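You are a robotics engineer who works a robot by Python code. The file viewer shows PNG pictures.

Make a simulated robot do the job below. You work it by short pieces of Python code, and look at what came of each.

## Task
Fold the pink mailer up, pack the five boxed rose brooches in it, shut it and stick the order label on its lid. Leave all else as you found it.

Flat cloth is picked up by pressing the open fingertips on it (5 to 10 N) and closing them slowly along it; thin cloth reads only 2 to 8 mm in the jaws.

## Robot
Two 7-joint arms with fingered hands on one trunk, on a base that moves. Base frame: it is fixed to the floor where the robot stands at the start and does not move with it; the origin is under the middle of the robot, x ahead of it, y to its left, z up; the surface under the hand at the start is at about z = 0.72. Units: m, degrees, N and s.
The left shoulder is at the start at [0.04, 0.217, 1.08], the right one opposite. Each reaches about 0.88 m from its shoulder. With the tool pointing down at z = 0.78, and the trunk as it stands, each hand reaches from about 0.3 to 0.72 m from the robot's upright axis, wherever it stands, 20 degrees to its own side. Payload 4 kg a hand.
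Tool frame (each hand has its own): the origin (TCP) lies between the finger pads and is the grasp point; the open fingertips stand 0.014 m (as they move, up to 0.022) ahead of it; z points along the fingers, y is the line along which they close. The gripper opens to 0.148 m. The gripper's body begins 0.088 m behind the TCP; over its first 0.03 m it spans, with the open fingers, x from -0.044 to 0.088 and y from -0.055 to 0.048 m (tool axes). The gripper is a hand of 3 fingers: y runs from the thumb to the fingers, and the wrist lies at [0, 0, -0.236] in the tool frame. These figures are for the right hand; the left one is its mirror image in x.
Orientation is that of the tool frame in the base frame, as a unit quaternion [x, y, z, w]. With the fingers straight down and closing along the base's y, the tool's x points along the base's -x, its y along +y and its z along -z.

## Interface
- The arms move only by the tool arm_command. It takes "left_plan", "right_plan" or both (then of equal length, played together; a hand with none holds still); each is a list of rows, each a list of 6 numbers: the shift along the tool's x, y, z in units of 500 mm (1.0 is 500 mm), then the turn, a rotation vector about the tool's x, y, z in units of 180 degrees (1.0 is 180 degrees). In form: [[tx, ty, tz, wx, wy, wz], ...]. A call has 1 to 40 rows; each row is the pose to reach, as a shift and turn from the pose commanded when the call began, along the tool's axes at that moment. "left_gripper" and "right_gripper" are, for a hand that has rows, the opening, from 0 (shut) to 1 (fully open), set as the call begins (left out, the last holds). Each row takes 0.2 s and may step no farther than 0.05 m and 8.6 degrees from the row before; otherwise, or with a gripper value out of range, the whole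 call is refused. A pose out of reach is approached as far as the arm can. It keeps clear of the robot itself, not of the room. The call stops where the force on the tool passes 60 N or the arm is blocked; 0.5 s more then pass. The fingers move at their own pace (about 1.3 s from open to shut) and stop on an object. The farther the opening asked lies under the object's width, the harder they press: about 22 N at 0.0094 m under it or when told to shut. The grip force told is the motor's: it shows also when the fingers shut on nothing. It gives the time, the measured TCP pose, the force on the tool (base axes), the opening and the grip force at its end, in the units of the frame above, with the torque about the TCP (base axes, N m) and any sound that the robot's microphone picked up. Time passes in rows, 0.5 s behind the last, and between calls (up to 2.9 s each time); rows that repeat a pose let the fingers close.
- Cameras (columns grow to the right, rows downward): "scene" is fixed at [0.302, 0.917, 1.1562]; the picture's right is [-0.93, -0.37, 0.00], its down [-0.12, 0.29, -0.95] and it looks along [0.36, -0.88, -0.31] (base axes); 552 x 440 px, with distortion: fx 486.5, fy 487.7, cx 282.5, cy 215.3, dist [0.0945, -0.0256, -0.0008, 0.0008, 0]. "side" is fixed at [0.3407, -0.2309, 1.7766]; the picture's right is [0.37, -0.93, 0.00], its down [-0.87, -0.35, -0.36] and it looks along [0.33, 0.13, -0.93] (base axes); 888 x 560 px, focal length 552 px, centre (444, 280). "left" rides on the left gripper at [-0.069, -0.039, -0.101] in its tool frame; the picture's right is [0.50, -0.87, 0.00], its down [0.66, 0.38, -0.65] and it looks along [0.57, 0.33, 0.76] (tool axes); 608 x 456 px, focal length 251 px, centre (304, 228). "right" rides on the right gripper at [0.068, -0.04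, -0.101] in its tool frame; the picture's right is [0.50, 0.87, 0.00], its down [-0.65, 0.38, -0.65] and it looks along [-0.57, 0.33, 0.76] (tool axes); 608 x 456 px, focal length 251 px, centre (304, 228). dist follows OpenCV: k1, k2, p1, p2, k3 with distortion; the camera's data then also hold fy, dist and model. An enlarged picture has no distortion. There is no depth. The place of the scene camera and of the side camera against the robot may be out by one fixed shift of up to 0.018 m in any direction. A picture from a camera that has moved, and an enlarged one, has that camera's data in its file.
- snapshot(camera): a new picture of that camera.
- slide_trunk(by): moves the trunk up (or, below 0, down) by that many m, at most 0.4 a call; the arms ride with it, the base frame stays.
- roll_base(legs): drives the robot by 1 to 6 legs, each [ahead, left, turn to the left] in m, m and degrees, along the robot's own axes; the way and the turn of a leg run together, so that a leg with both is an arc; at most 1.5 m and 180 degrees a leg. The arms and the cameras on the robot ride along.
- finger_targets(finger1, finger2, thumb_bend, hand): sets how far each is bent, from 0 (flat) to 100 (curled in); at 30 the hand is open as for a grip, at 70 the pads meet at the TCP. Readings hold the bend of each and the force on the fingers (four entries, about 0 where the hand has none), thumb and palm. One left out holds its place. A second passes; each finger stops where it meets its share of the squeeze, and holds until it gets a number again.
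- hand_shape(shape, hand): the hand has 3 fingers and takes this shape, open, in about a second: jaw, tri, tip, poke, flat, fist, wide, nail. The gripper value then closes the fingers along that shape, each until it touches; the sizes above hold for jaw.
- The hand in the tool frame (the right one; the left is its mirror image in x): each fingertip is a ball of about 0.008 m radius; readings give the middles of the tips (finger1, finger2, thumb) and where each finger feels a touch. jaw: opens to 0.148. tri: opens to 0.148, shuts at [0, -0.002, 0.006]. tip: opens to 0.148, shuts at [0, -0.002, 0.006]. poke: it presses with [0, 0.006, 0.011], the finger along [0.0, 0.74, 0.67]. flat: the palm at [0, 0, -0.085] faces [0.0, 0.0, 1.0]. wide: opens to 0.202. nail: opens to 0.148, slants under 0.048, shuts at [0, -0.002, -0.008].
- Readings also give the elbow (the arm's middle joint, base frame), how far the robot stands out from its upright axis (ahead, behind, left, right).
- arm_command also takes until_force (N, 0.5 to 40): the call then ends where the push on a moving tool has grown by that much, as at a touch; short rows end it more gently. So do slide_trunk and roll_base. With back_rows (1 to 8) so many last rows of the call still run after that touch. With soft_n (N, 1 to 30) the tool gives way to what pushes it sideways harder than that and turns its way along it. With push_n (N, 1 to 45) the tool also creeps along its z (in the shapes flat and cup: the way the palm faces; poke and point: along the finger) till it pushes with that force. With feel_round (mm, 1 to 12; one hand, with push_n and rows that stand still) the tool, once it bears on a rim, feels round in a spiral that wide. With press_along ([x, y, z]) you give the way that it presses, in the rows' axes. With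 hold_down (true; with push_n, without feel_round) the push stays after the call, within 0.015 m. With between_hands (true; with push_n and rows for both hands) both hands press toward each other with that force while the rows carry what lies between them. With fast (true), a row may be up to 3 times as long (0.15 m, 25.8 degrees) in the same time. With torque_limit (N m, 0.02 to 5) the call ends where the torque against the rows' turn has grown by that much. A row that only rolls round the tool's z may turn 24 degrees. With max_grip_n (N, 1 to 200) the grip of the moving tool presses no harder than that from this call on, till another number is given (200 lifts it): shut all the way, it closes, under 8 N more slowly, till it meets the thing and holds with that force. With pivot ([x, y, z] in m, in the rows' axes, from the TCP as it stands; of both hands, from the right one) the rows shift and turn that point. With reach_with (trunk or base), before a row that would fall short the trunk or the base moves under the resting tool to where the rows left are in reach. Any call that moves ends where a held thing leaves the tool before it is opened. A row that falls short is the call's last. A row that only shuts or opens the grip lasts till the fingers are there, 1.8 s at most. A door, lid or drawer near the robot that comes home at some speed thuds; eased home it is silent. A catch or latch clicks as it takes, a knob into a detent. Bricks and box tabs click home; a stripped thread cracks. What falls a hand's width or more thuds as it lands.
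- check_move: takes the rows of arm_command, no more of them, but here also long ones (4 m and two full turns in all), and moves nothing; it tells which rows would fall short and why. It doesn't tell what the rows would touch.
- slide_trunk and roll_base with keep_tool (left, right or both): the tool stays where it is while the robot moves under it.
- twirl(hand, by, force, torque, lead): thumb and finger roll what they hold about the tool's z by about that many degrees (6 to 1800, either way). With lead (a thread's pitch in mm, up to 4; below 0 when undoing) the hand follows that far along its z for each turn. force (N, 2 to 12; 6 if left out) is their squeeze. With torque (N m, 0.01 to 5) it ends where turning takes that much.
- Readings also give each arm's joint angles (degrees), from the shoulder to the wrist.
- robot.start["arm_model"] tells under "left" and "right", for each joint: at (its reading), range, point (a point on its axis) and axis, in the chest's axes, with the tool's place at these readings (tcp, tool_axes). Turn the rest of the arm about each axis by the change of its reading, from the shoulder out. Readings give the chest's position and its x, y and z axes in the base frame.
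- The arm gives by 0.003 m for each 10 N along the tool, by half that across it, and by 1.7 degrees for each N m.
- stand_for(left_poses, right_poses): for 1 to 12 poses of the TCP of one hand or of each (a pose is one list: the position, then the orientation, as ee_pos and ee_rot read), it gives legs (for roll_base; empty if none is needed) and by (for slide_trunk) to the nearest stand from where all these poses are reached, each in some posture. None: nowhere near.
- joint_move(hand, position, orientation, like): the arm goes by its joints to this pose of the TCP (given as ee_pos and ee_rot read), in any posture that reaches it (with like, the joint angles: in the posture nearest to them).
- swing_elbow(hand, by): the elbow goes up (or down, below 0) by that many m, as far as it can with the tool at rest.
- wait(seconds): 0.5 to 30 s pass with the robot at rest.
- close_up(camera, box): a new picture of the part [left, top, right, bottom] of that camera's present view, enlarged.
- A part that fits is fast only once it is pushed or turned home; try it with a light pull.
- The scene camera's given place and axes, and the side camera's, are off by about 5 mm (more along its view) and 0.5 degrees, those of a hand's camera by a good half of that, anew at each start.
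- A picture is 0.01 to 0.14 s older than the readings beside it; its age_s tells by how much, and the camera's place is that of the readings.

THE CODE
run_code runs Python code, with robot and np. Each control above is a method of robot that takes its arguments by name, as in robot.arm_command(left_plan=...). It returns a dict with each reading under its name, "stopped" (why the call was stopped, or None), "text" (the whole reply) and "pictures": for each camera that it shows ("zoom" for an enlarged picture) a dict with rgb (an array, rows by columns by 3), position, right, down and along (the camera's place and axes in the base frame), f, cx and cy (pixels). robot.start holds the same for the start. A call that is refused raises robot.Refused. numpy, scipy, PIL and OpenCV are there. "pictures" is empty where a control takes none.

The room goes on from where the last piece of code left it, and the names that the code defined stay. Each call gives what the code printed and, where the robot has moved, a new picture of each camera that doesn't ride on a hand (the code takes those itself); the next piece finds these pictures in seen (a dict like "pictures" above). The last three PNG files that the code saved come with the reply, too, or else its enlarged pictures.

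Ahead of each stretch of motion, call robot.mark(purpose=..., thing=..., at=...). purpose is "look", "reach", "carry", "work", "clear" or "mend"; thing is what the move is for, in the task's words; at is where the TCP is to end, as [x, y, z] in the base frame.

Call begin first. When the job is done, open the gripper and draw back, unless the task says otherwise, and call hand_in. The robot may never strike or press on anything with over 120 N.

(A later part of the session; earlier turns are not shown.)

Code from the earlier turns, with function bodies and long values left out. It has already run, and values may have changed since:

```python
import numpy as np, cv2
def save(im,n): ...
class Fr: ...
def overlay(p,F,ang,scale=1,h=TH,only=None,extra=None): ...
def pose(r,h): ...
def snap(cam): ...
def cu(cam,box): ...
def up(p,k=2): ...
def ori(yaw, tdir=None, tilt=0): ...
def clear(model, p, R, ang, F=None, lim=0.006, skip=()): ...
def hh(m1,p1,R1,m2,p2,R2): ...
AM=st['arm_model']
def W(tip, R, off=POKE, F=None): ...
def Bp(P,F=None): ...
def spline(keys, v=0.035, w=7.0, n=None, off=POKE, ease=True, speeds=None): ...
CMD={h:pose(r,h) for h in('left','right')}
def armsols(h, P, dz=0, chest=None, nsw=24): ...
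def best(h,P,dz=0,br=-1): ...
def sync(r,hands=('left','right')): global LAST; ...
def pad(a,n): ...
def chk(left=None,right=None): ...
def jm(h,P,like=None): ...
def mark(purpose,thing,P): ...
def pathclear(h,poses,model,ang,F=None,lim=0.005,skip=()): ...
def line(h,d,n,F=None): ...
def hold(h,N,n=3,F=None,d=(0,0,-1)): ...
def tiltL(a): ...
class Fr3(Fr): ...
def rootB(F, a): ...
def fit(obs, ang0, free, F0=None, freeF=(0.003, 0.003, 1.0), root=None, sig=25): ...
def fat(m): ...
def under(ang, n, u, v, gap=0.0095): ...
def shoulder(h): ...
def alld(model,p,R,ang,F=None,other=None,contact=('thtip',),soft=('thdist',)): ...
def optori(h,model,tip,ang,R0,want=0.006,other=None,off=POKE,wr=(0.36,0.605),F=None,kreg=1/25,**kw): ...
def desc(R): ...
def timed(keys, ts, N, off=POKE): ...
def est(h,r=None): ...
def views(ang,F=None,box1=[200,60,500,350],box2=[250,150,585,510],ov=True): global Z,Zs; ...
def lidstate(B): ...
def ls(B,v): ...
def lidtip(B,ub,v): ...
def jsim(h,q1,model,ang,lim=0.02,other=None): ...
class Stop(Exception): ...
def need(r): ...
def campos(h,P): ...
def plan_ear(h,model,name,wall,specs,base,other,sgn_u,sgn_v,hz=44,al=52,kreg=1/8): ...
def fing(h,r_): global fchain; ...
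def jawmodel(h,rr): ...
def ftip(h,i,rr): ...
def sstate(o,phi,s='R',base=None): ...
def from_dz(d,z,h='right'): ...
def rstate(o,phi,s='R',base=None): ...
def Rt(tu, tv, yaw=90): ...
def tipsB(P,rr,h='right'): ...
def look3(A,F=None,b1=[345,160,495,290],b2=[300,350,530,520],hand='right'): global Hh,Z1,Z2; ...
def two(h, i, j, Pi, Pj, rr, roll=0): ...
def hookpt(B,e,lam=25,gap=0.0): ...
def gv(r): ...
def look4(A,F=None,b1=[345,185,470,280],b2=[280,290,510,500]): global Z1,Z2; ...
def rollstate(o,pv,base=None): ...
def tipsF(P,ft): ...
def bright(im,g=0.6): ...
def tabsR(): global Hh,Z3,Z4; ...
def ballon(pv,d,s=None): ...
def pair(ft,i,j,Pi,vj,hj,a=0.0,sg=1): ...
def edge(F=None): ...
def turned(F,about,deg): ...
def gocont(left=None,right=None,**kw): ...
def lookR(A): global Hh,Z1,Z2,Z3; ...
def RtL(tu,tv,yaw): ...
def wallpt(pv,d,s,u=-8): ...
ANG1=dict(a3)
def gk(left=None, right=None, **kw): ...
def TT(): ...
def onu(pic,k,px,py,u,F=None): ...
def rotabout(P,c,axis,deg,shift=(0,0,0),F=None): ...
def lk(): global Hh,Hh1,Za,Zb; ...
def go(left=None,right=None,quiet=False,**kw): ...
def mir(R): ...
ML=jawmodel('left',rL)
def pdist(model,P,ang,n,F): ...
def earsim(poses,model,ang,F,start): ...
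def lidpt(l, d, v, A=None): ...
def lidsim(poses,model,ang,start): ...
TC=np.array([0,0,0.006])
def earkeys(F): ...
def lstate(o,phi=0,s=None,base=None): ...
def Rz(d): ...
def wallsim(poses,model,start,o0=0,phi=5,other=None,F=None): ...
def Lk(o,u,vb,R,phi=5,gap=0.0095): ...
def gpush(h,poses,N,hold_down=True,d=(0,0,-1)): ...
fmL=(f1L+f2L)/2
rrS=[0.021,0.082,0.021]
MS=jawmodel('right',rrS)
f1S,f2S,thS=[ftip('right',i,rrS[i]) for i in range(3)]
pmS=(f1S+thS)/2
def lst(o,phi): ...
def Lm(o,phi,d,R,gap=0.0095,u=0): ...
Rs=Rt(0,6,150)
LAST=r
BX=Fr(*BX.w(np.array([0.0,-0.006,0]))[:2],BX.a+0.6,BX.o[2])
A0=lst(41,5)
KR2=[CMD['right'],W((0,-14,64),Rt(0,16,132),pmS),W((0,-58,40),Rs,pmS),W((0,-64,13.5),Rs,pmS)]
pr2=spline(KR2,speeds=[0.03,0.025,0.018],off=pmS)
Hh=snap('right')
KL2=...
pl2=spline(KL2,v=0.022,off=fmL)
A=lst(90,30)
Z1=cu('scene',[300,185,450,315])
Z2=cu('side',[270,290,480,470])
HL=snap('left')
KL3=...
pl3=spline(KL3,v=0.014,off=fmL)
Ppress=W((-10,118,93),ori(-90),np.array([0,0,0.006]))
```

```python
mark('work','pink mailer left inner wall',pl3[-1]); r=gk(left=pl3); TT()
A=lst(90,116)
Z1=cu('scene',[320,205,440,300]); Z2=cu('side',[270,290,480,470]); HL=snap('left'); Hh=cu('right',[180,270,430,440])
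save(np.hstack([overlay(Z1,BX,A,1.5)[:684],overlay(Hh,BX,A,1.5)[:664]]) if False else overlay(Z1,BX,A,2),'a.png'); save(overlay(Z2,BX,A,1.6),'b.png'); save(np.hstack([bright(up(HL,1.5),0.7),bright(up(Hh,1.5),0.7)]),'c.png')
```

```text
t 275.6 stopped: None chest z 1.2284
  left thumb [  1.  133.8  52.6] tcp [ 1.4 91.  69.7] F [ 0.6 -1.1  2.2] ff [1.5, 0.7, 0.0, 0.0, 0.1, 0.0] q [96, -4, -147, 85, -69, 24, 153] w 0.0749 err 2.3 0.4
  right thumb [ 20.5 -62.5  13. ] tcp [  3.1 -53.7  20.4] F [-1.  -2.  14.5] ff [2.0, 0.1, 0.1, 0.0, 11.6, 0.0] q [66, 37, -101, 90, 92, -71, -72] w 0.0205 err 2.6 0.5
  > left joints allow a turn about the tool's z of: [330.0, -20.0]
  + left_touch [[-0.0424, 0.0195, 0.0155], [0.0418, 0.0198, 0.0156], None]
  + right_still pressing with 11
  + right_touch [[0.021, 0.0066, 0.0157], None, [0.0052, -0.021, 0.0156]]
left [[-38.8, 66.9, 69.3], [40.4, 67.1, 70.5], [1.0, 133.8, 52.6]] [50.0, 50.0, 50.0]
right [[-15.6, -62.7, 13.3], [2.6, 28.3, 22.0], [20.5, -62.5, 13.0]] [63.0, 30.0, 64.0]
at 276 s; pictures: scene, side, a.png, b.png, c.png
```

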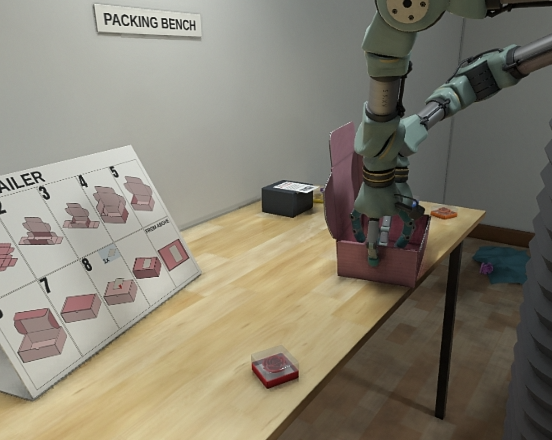

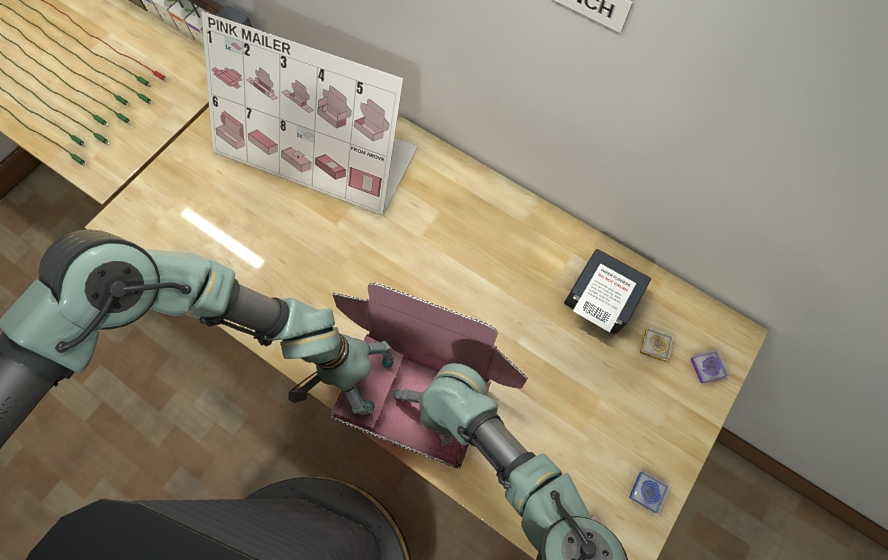

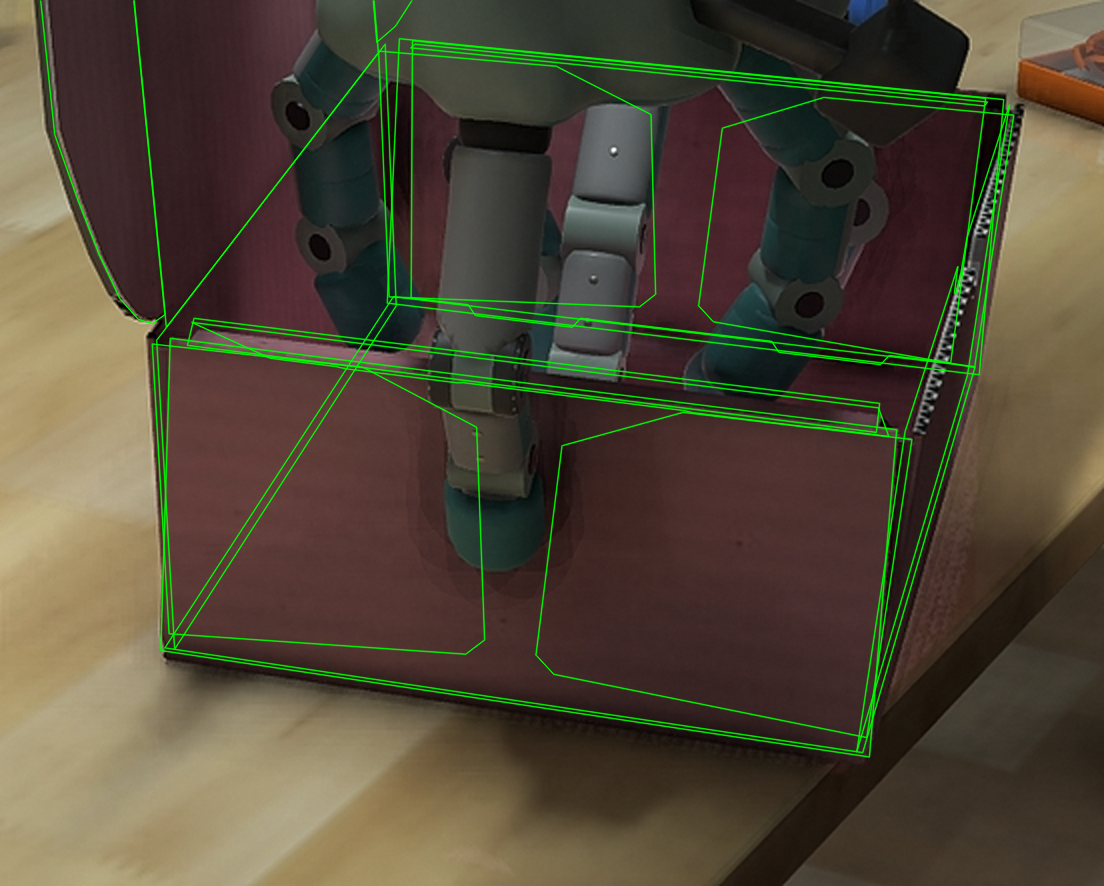

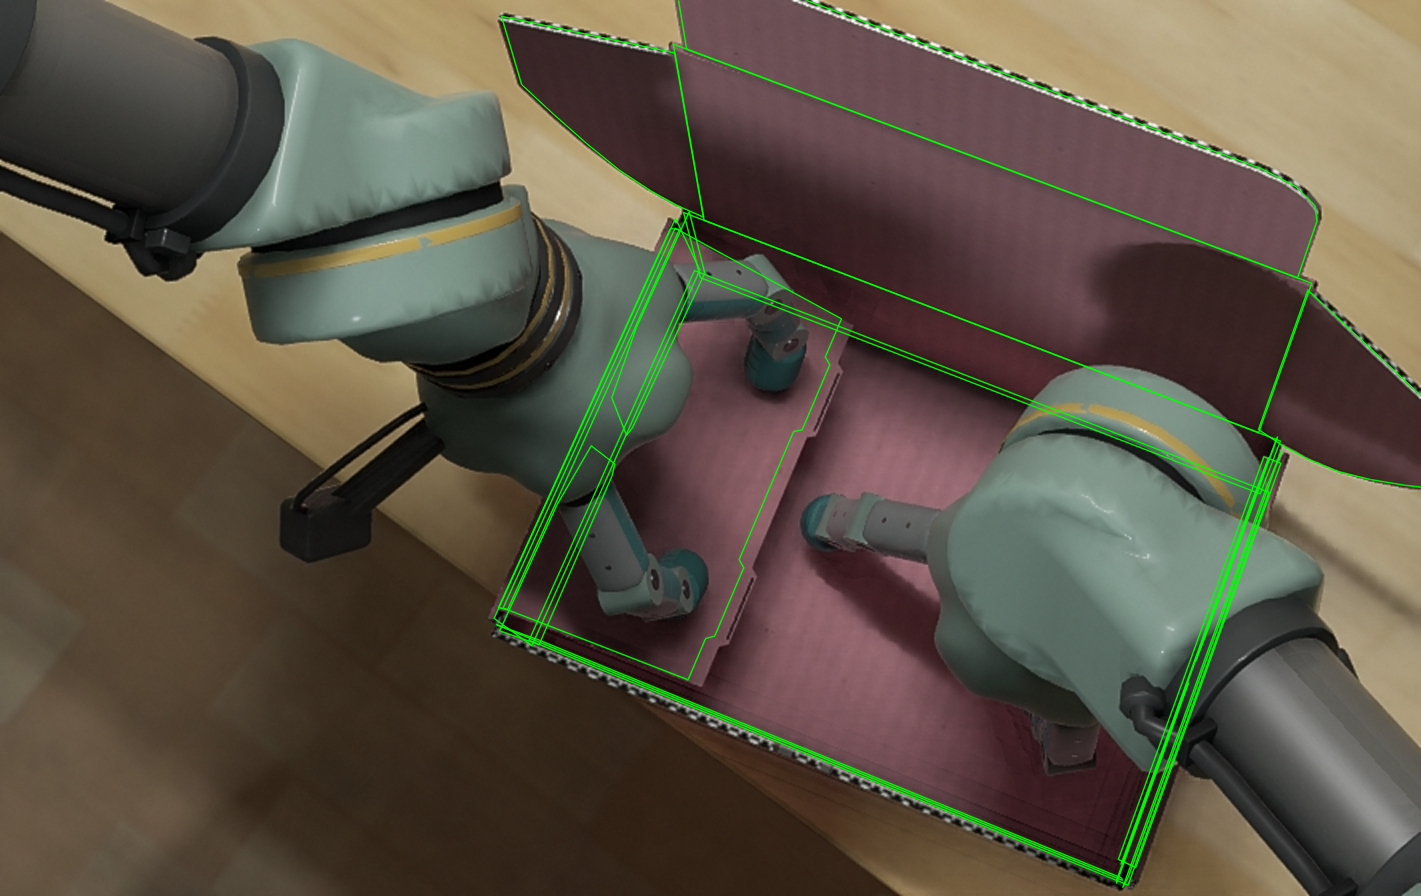

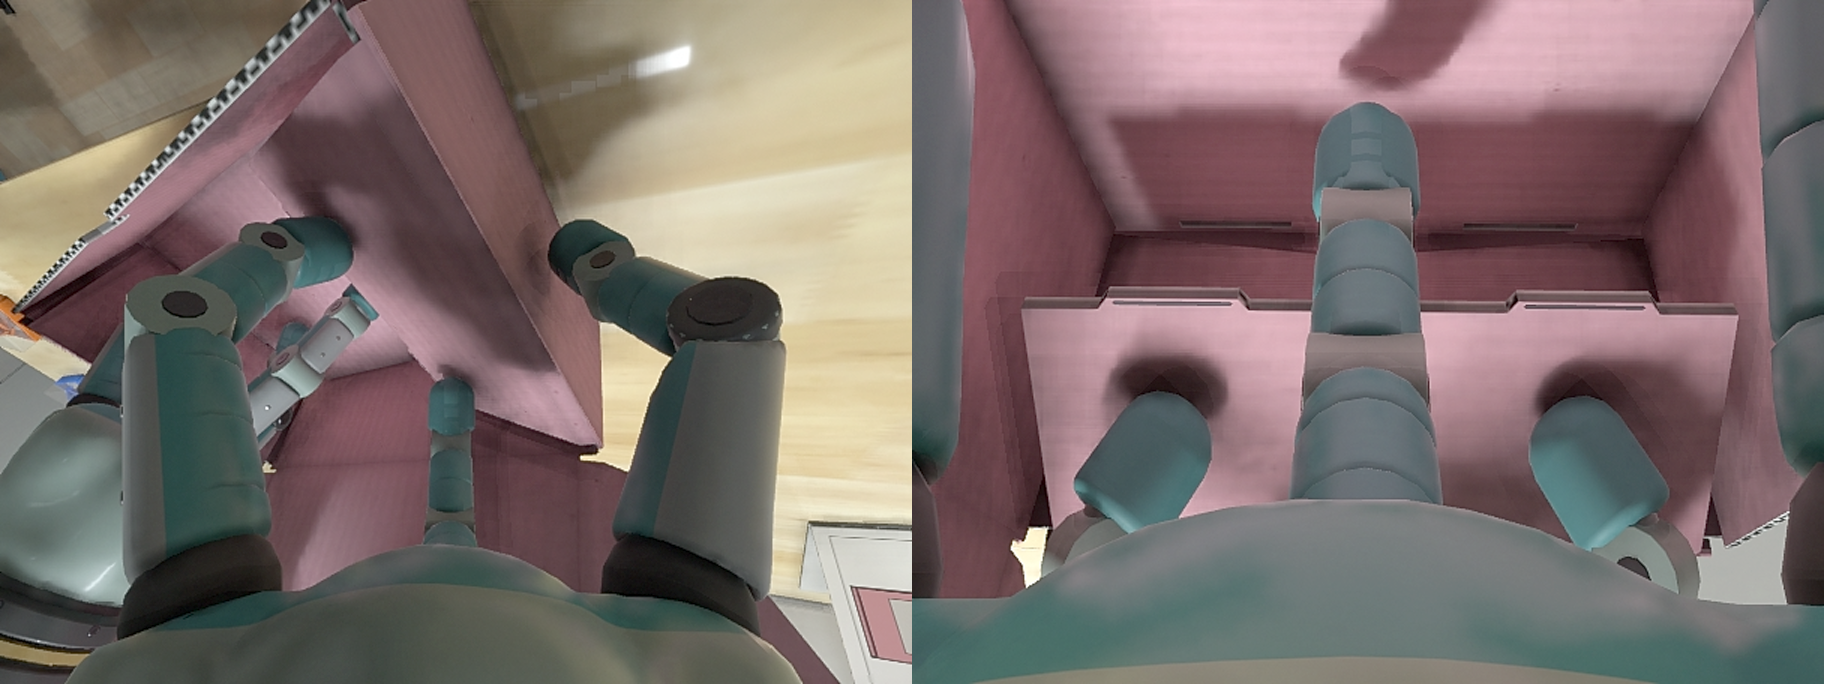

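```python
A=lst(90,114)
obs=[(Z2,1.6,'iL',70.5,273.8,0,852,325),(Z2,1.6,'iL',-70.5,273.8,0,702,685),(Z2,1.6,'oL',77.6,195,0,668,220),(Z2,1.6,'oL',-77.6,195,0,492,616),(Z2,1.6,'F',-150.6,-117,1.5,1126,885),(Z2,1.6,'fL',268.7,174,1.5,501,16),(Z2,1.6,'oR',77.6,-195,0,1288,456),
 (Hh,1.5,'iL',70.5,273.8,0,1022-912,309),(Hh,1.5,'iL',-70.5,273.8,0,1738-912,315),(Hh,1.5,'base',55,111,3,1181-912,219),(Hh,1.5,'base',-55,111,3,1578-912,224),(Z1,2,'base',76.3,120,0,163,658),(Z1,2,'F',-150.6,117,1.5,918,433),(Z1,2,'F',-150.6,-117,1.5,1020,107),(Z1,2,'B',150,117,1.5,151,335)]
F,a,G=fit(obs,A,['oL','iL','F','B'],freeF=(0.005,0.005,2)); BX=F; ANG1.update({k:a[k] for k in('F','B')}); TT(); print(edge())
def Rm(phi,d,gap=0.0095,R=None,u=1): return W(under(lst(90,phi),'iL',u,201.5+d,gap),Rs if R is None else R,f2S)
CMD['right']=pose(LAST,'right'); CMD['left']=est('left')
KR=[CMD['right'],W((2,24,40),Rs,f2S),W((1,28,66),Rs,f2S),W((1,44,72),Rs,f2S),Rm(116,58),Rm(135,58),Rm(155,58),Rm(172,58),W((1,104,22),Rs,f2S)]
pr=spline(KR,speeds=[0.022,0.022,0.02,0.016,0.016,0.016,0.014,0.01],off=f2S)
PL2=line('left',(0,-3.5,0),2)
for P in pr: print(tipsB(P,rrS),clear(MS,*Bp(P),lst(90,114),BX,0.006,skip=('f2tip','f2dist','f2mid','f2prox')),round(pdist(MS,P,lst(90,114),'iL',BX)[0]*1000,1),hh(MS,*P,ML,*PL2[-1]))
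print(chk(PL2,pr))
```

```text
shift [-0.2 -0.5  0. ] turn 0.08 {'B': 85.4, 'lid': -2.3, 'fR': 16.6, 'F': 86.3, 'eFR': 90.0, 'eBR': 90.0, 'eFL': 90.0, 'eBL': 90.0, 'oR': 90.0, 'sR': 82.0, 'iR': 98.0, 'oL': 92.7, 'sL': 41.7, 'iL': 74.0} res mm [-0.3, -0.6, -1.2, 0.0, 3.4, 0.0, 1.5, 1.6, -1.4, 0.6, 0.6, 0.0, 0.8, -0.6, 0.6, 0.5, -0.8, 0.5, 0.6, 0.8, -1.6, 0.2, 0.8, 0.4, -0.2, -0.1, -0.6, -0.4, 0.6, 1.0]
left [[-38.5, 67.4, 69.3], [40.7, 67.5, 70.5], [1.4, 134.3, 52.6]] [50.0, 50.0, 50.0]
right [[-15.5, -62.2, 13.3], [2.9, 28.7, 22.0], [20.6, -62.1, 13.0]] [63.0, 30.0, 64.0]
[-123, -96, -69, -37]
[[-16, -66, 20], [3, 26, 29], [21, -66, 20]] {} 20.2 (44, 'f2dist', 'f2tip')
[[-16, -68, 35], [2, 24, 44], [20, -68, 35]] {} 17.0 (42, 'f2dist', 'f2tip')
[[-17, -64, 55], [1, 27, 65], [19, -64, 55]] {} 15.0 (35, 'f2tip', 'f1tip')
[[-17, -48, 62], [1, 44, 72], [19, -48, 62]] {} 9.7 (25, 'f2tip', 'f1tip')
[[-17, -34, 57], [1, 58, 67], [19, -34, 57]] {} -0.9 (20, 'f2tip', 'f1tip')
[[-17, -28, 44], [1, 64, 54], [19, -28, 44]] {} -9.5 (20, 'f2dist', 'f1tip')
[[-17, -20, 31], [1, 72, 41], [19, -20, 31]] {} -8.0 (21, 'f2mid', 'f1tip')
[[-17, -10, 22], [1, 82, 31], [19, -10, 22]] {} -7.3 (21, 'f2mid', 'f1tip')
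[[-17, 2, 16], [1, 94, 25], [19, 2, 16]] {'base:f1tip': 3.0, 'base:thtip': 3.0} -6.1 (22, 'f2prox', 'f1tip')
[[-17, 9, 13], [1, 101, 23], [19, 9, 13]] {'base:f1dist': 5.0, 'base:f1tip': 0.5, 'base:thtip': 0.5, 'base:thdist': 5.0, 'table:f1tip': 3.5, 'table:thtip': 3.5} -8.5 (18, 'f2dist', 'thtip')
[[-17, 12, 12], [1, 104, 22], [19, 12, 12]] {'base:f1dist': 4.3, 'base:f1tip': -0.2, 'base:thtip': -0.2, 'base:thdist': 4.3, 'table:f1tip': 2.8, 'table:thtip': 2.8} -6.9 (16, 'f2dist', 'thtip')
every row is in reach
left fingertips at the last pose, as now bent (base frame): [[0.434, -0.068, 0.787], [0.513, -0.067, 0.787], [0.473, -0.001, 0.77]]
right fingertips at the last pose, as now bent (base frame): [[0.453, -0.119, 0.726], [0.47, -0.027, 0.736], [0.488, -0.118, 0.726]]
at 276 s; pictures: scene, side
```

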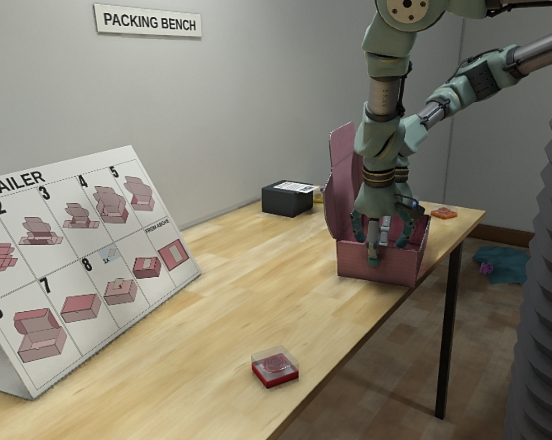

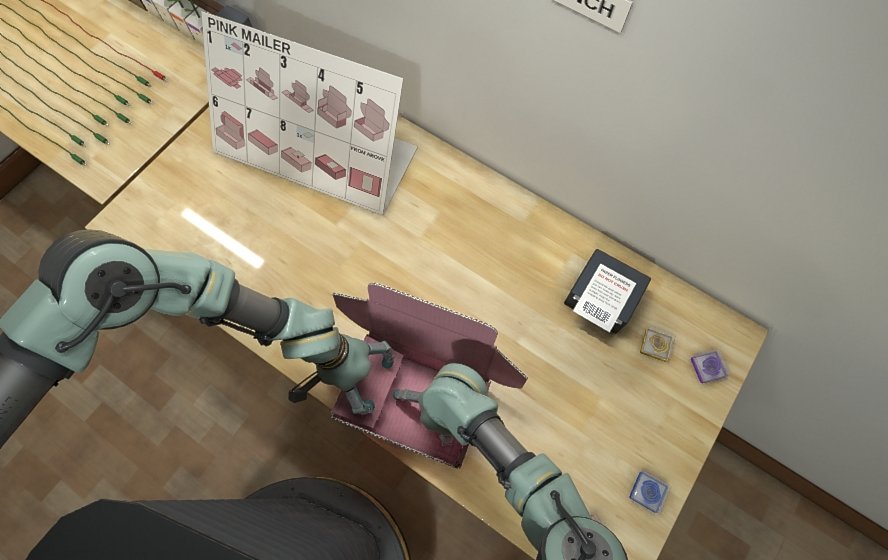

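```python
CMD['right']=est('right')
KR=[CMD['right'],W((2,24,40),Rs,f2S),W((1,28,67),Rs,f2S),W((1,44,73),Rs,f2S),Rm(116,55),Rm(135,55),Rm(155,55),Rm(172,55),W((1,104,26),Rs,f2S)]
pr=spline(KR,speeds=[0.022,0.022,0.02,0.016,0.016,0.016,0.014,0.01],off=f2S)
PL2=line('left',(0,-3.5,0),2)
mark('work','pink mailer left inner wall',pr[-1]); r=gk(left=PL2,right=pr); TT()
A=lst(90,178)
Z1=cu('scene',[320,205,440,300]); Z2=cu('side',[270,290,480,470]); HL=snap('left'); Hh=cu('right',[180,230,430,400])
save(overlay(Z1,BX,A,2),'a.png'); save(overlay(Z2,BX,A,1.6),'b.png'); save(np.hstack([bright(up(HL,1.5),0.7),bright(up(Hh,1.5),0.7)]),'c.png')
```

```text
>> stopped in row 2 (right hand): the held thing left the tool; the commanded pose is now the measured one
resumed at row 2
t 278.9 stopped: None chest z 1.2279
  left thumb [  1.7 136.1  48.8] tcp [ 1.8 90.3 66.4] F [-0.   5.   0.6] ff [0.0, 0.1, 0.0, 0.0, 5.6, 0.1] q [96, -5, -147, 85, -69, 24, 153] w 0.0776 err 3.5 0.5
  right thumb [18.4  7.5 15.4] tcp [ 0.7 16.9 22.2] F [-0.6 -6.7  2.2] ff [0.2, 7.4, 0.0, 0.0, 0.1, 0.0] q [67, 28, -101, 90, 91, -74, -63] w 0.0218 err 5.1 0.6
  > left joints allow a turn about the tool's z of: [220.0, -20.0]
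  > right joints allow a turn about the tool's z of: [230.0, -100.0]
  + left_touch [None, None, [-0.0002, -0.0429, 0.0076]]
  + right_touch [None, [-0.073, 0.0417, 0.0136], None]
left [[-37.2, 66.9, 66.3], [40.8, 66.3, 66.9], [1.7, 136.1, 48.8]] [50.0, 50.0, 48.0]
right [[-18.0, 8.1, 15.1], [0.4, 94.1, 23.9], [18.4, 7.5, 15.4]] [63.0, 32.0, 63.0]
at 279 s; pictures: scene, side, a.png, b.png, c.png
```

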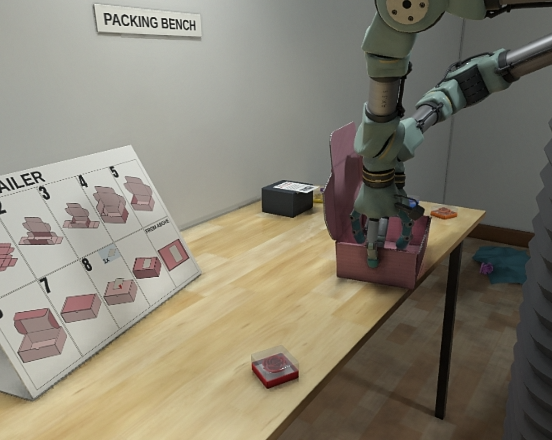

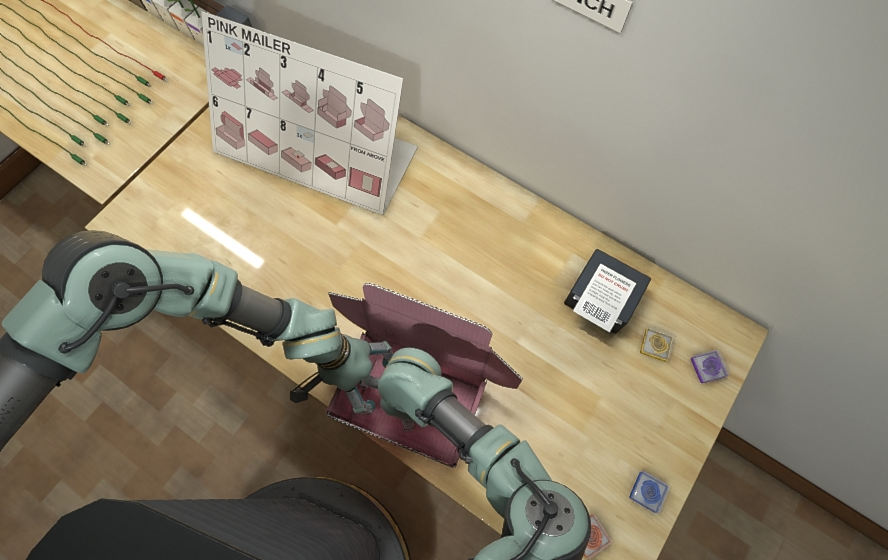

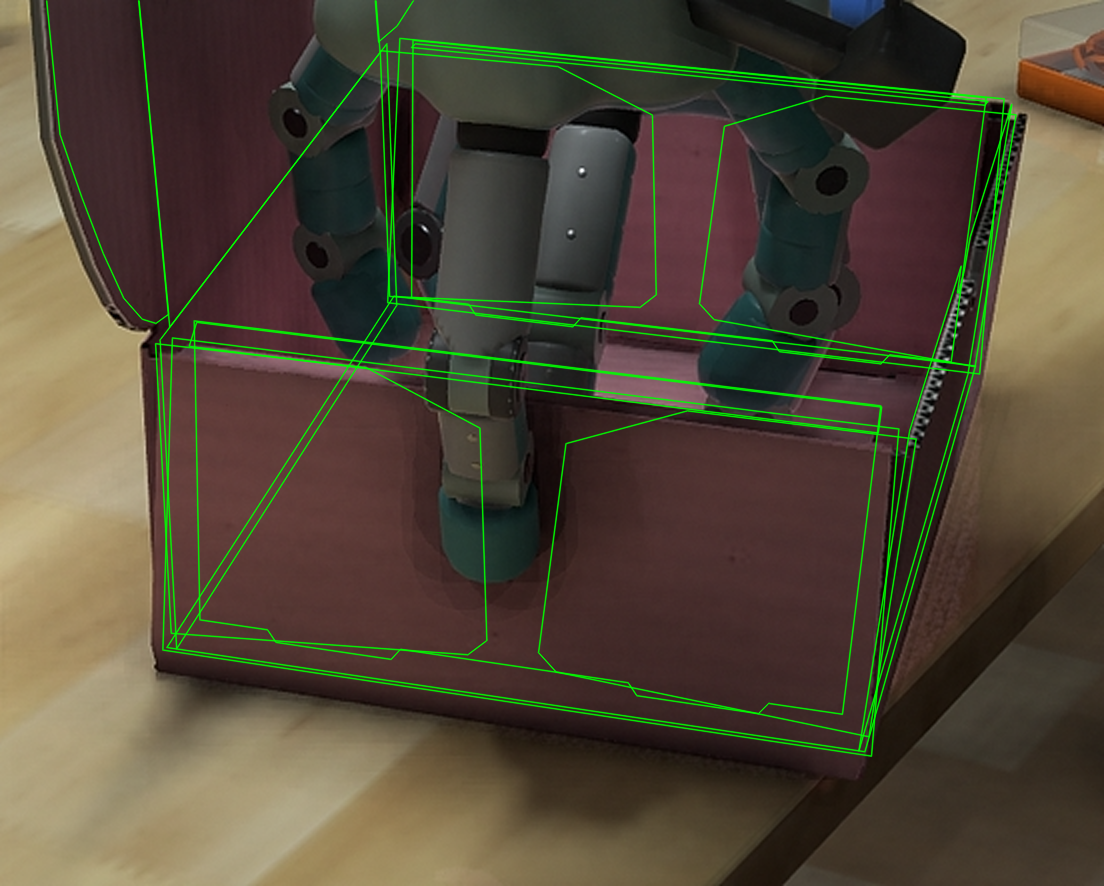

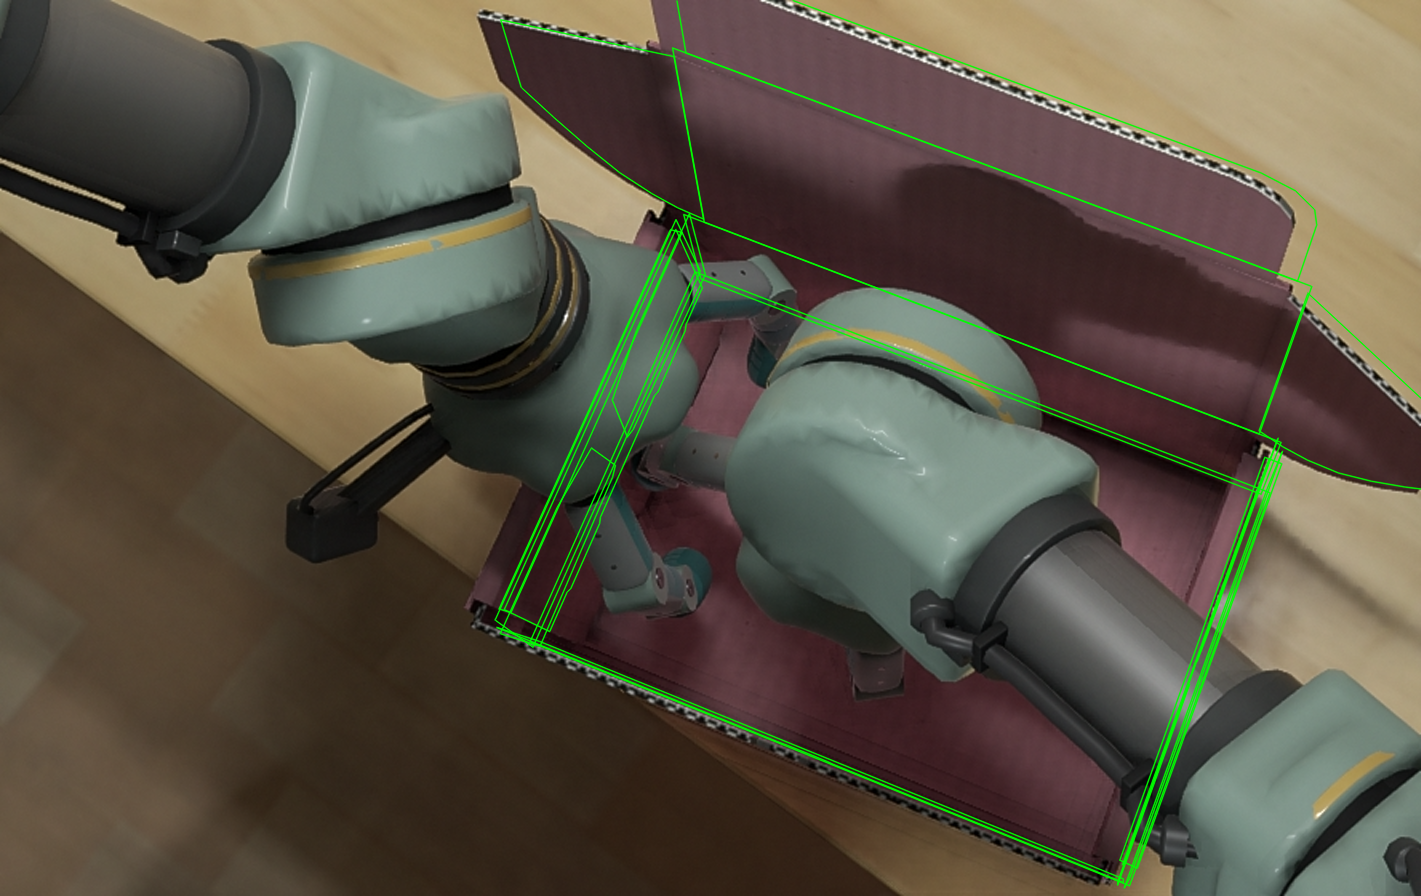

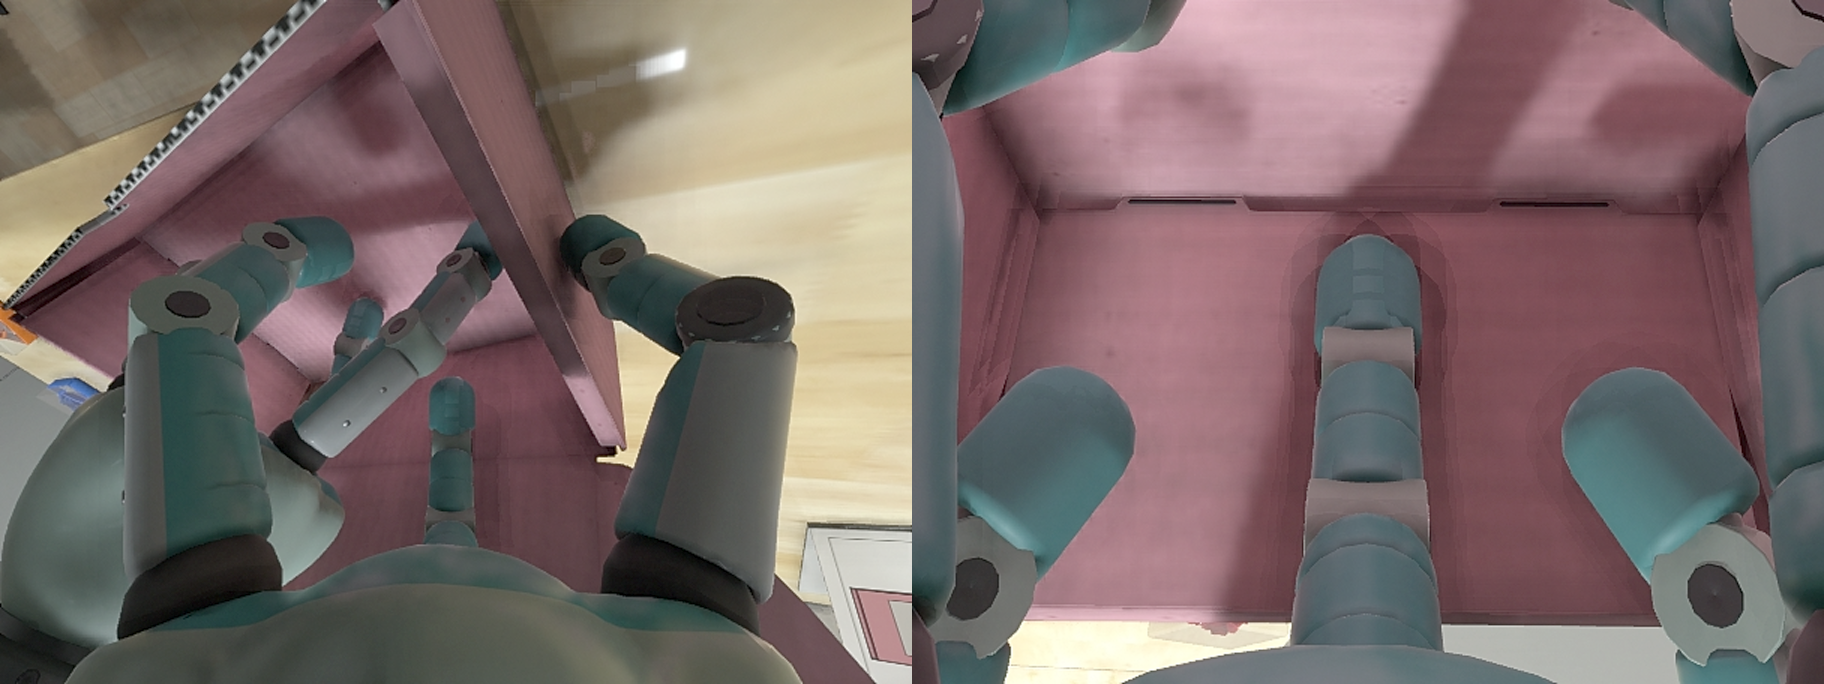

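```python
Za=cu('left',[375,255,440,320]); Zb=cu('left',[230,0,310,60]); Hh=cu('right',[195,265,315,305]); Hh2=cu('right',[310,265,430,305]); Z3=cu('side',[305,395,355,435]); Z4=cu('side',[345,315,395,355])
save(np.hstack([bright(up(Za,1.4),0.6),bright(up(Zb,1.4),0.6)]),'a.png'); save(np.vstack([bright(up(Hh,2),0.6)[200:700],bright(up(Hh2,2),0.6)[200:700]]),'b.png'); save(np.hstack([bright(up(Z3,1),0.6),bright(up(Z4,1),0.6)]),'c.png')
```

```text
at 279 s; pictures: a.png, b.png, c.png
```

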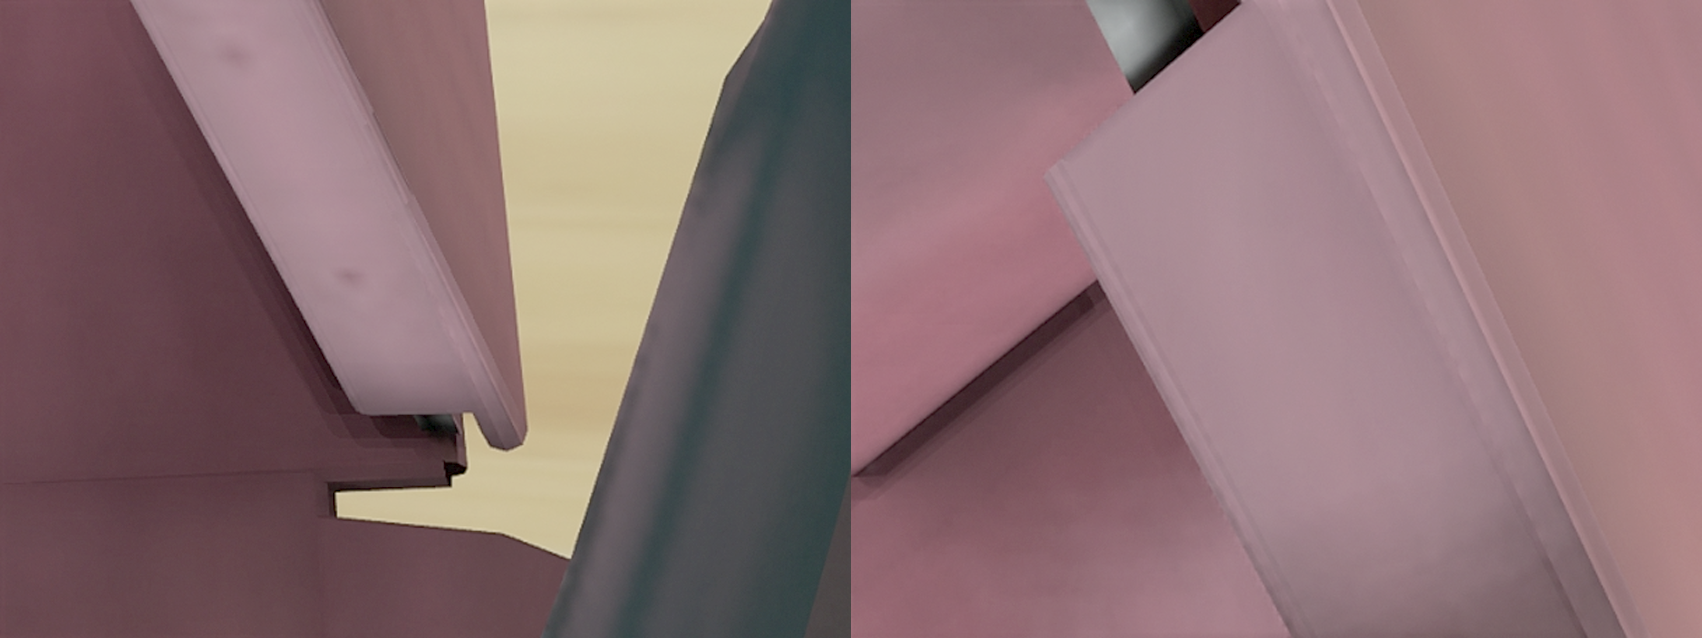

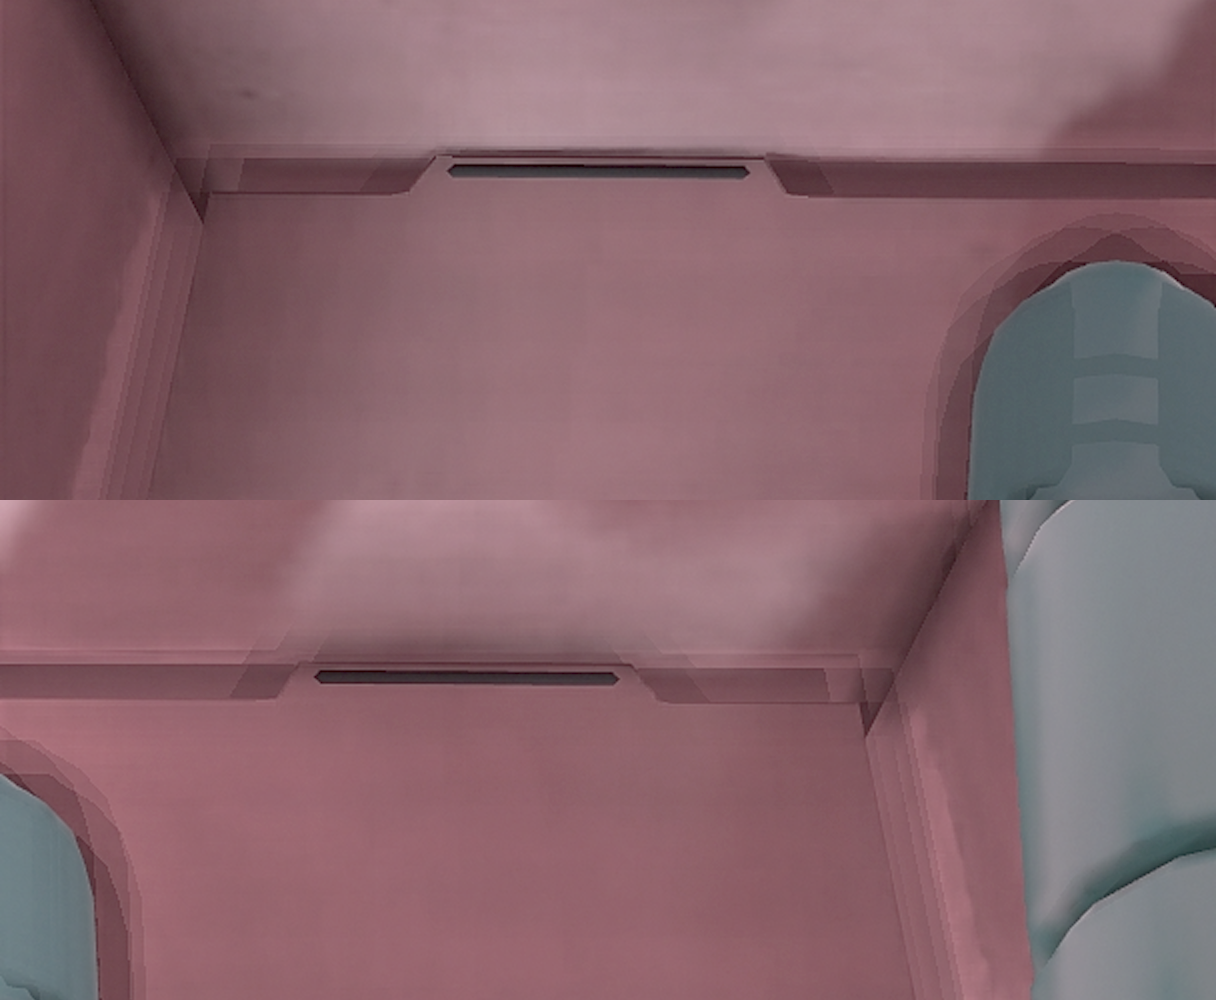

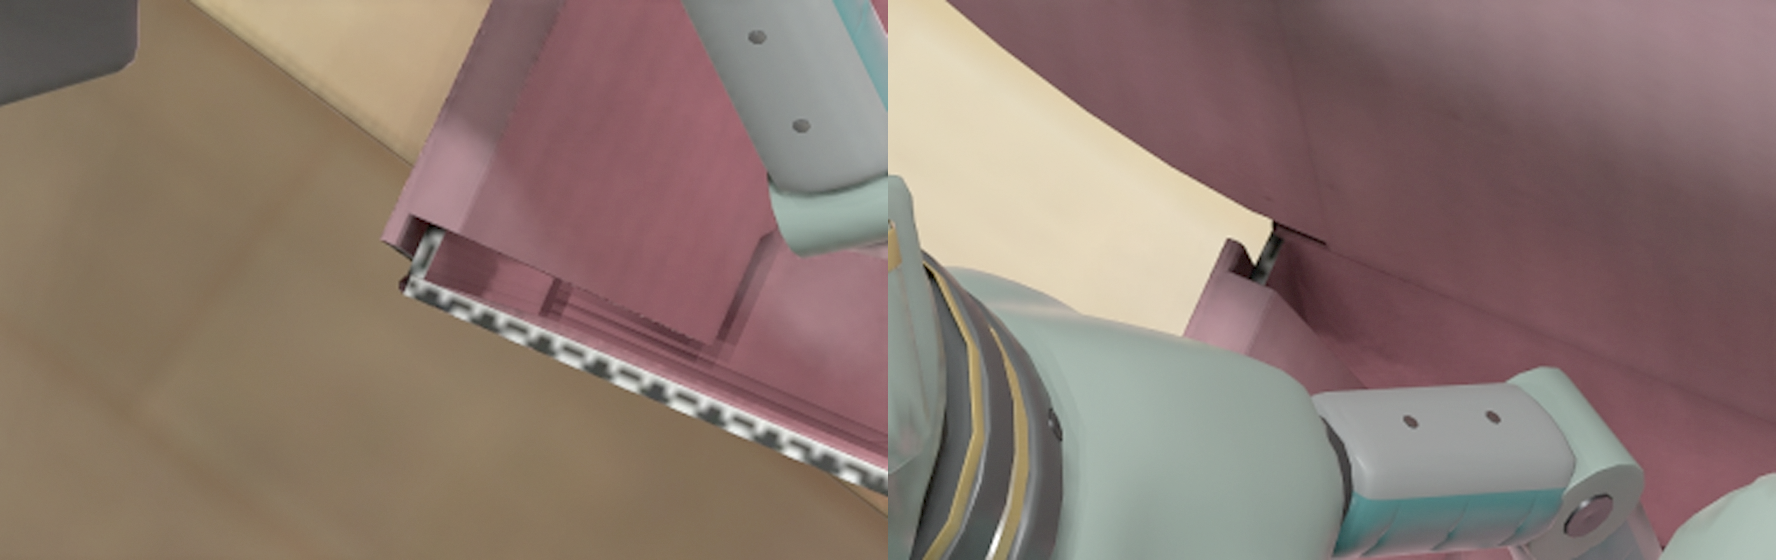

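```python
import inspect
from PIL import Image
P={c:robot.snapshot(camera=c)['pictures'][c] for c in ('side','scene','left','right')}
Image.fromarray(P['side']['rgb']).save('a.png')
Image.fromarray(P['scene']['rgb']).resize((1104,880),Image.LANCZOS).save('b.png')
Image.fromarray(np.concatenate([P['left']['rgb'],P['right']['rgb']],1)).save('c.png')
```

```text
at 279 s; pictures: a.png, b.png, c.png
```

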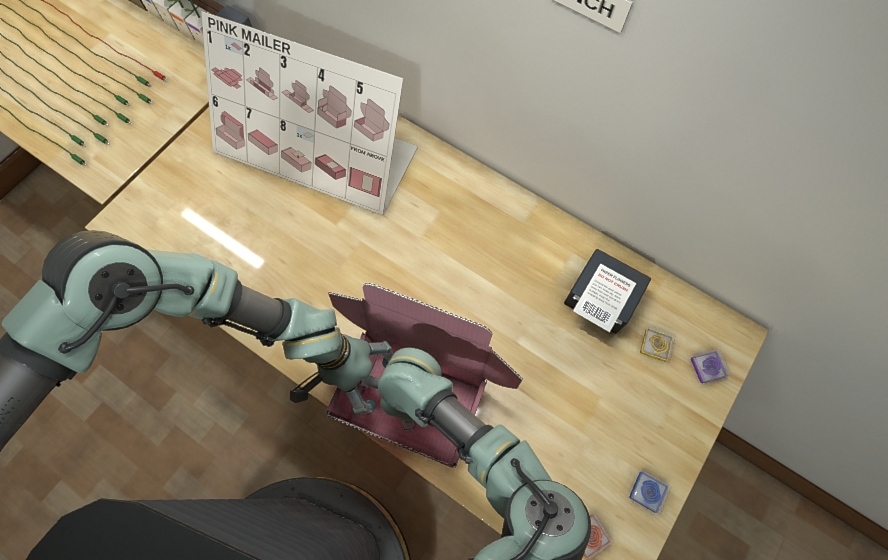

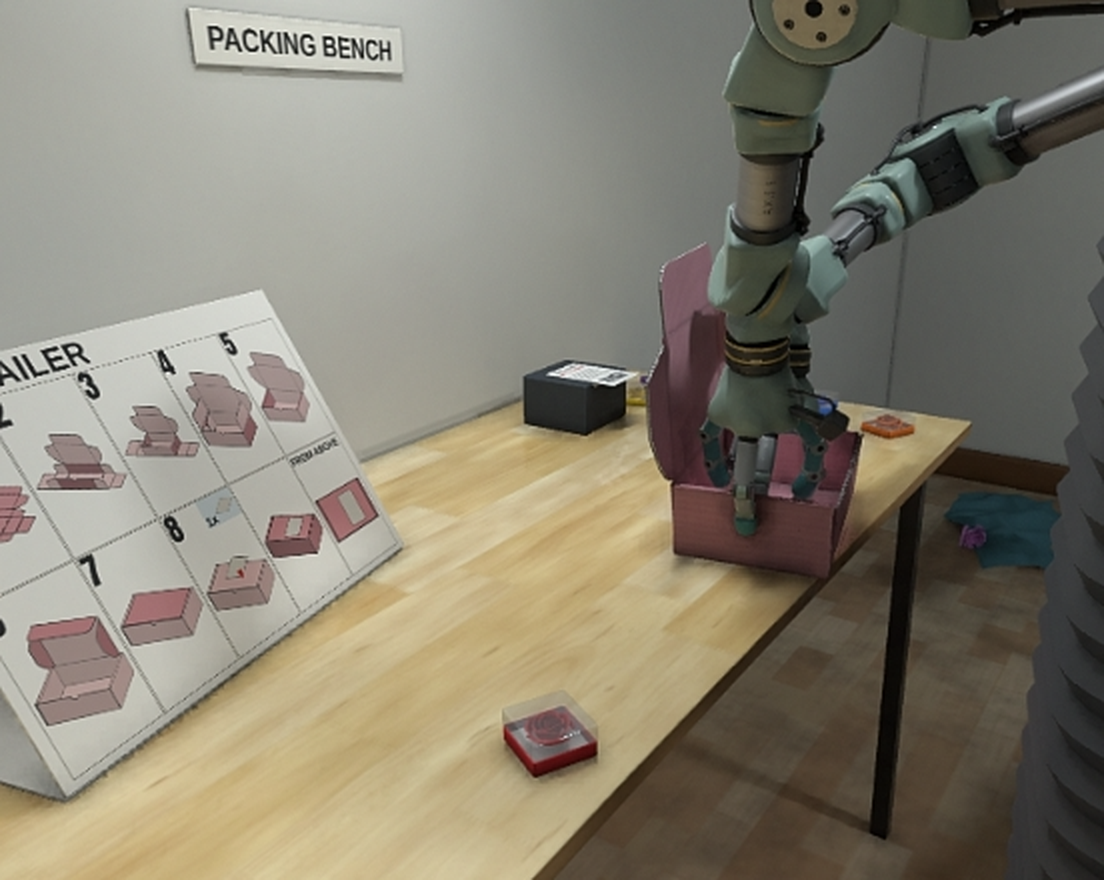

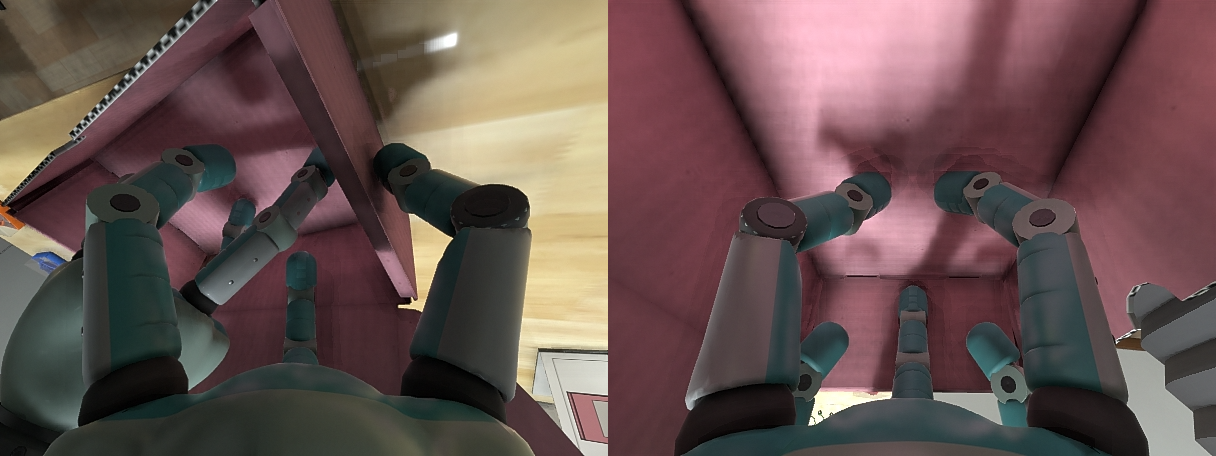

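```python
zR=cu('right',[170,230,440,420]); zS=cu('scene',[310,200,450,300]); zL=cu('left',[220,0,450,320])
save('a.png',bright(zR['rgb'])) if False else None
print(zR['rgb'].shape,zS['rgb'].shape,zL['rgb'].shape)
```

```text
(456, 608, 3) (443, 552, 3) (456, 608, 3)
at 279 s; pictures: 564_zoom.png, 565_zoom.png, 566_zoom.png
```

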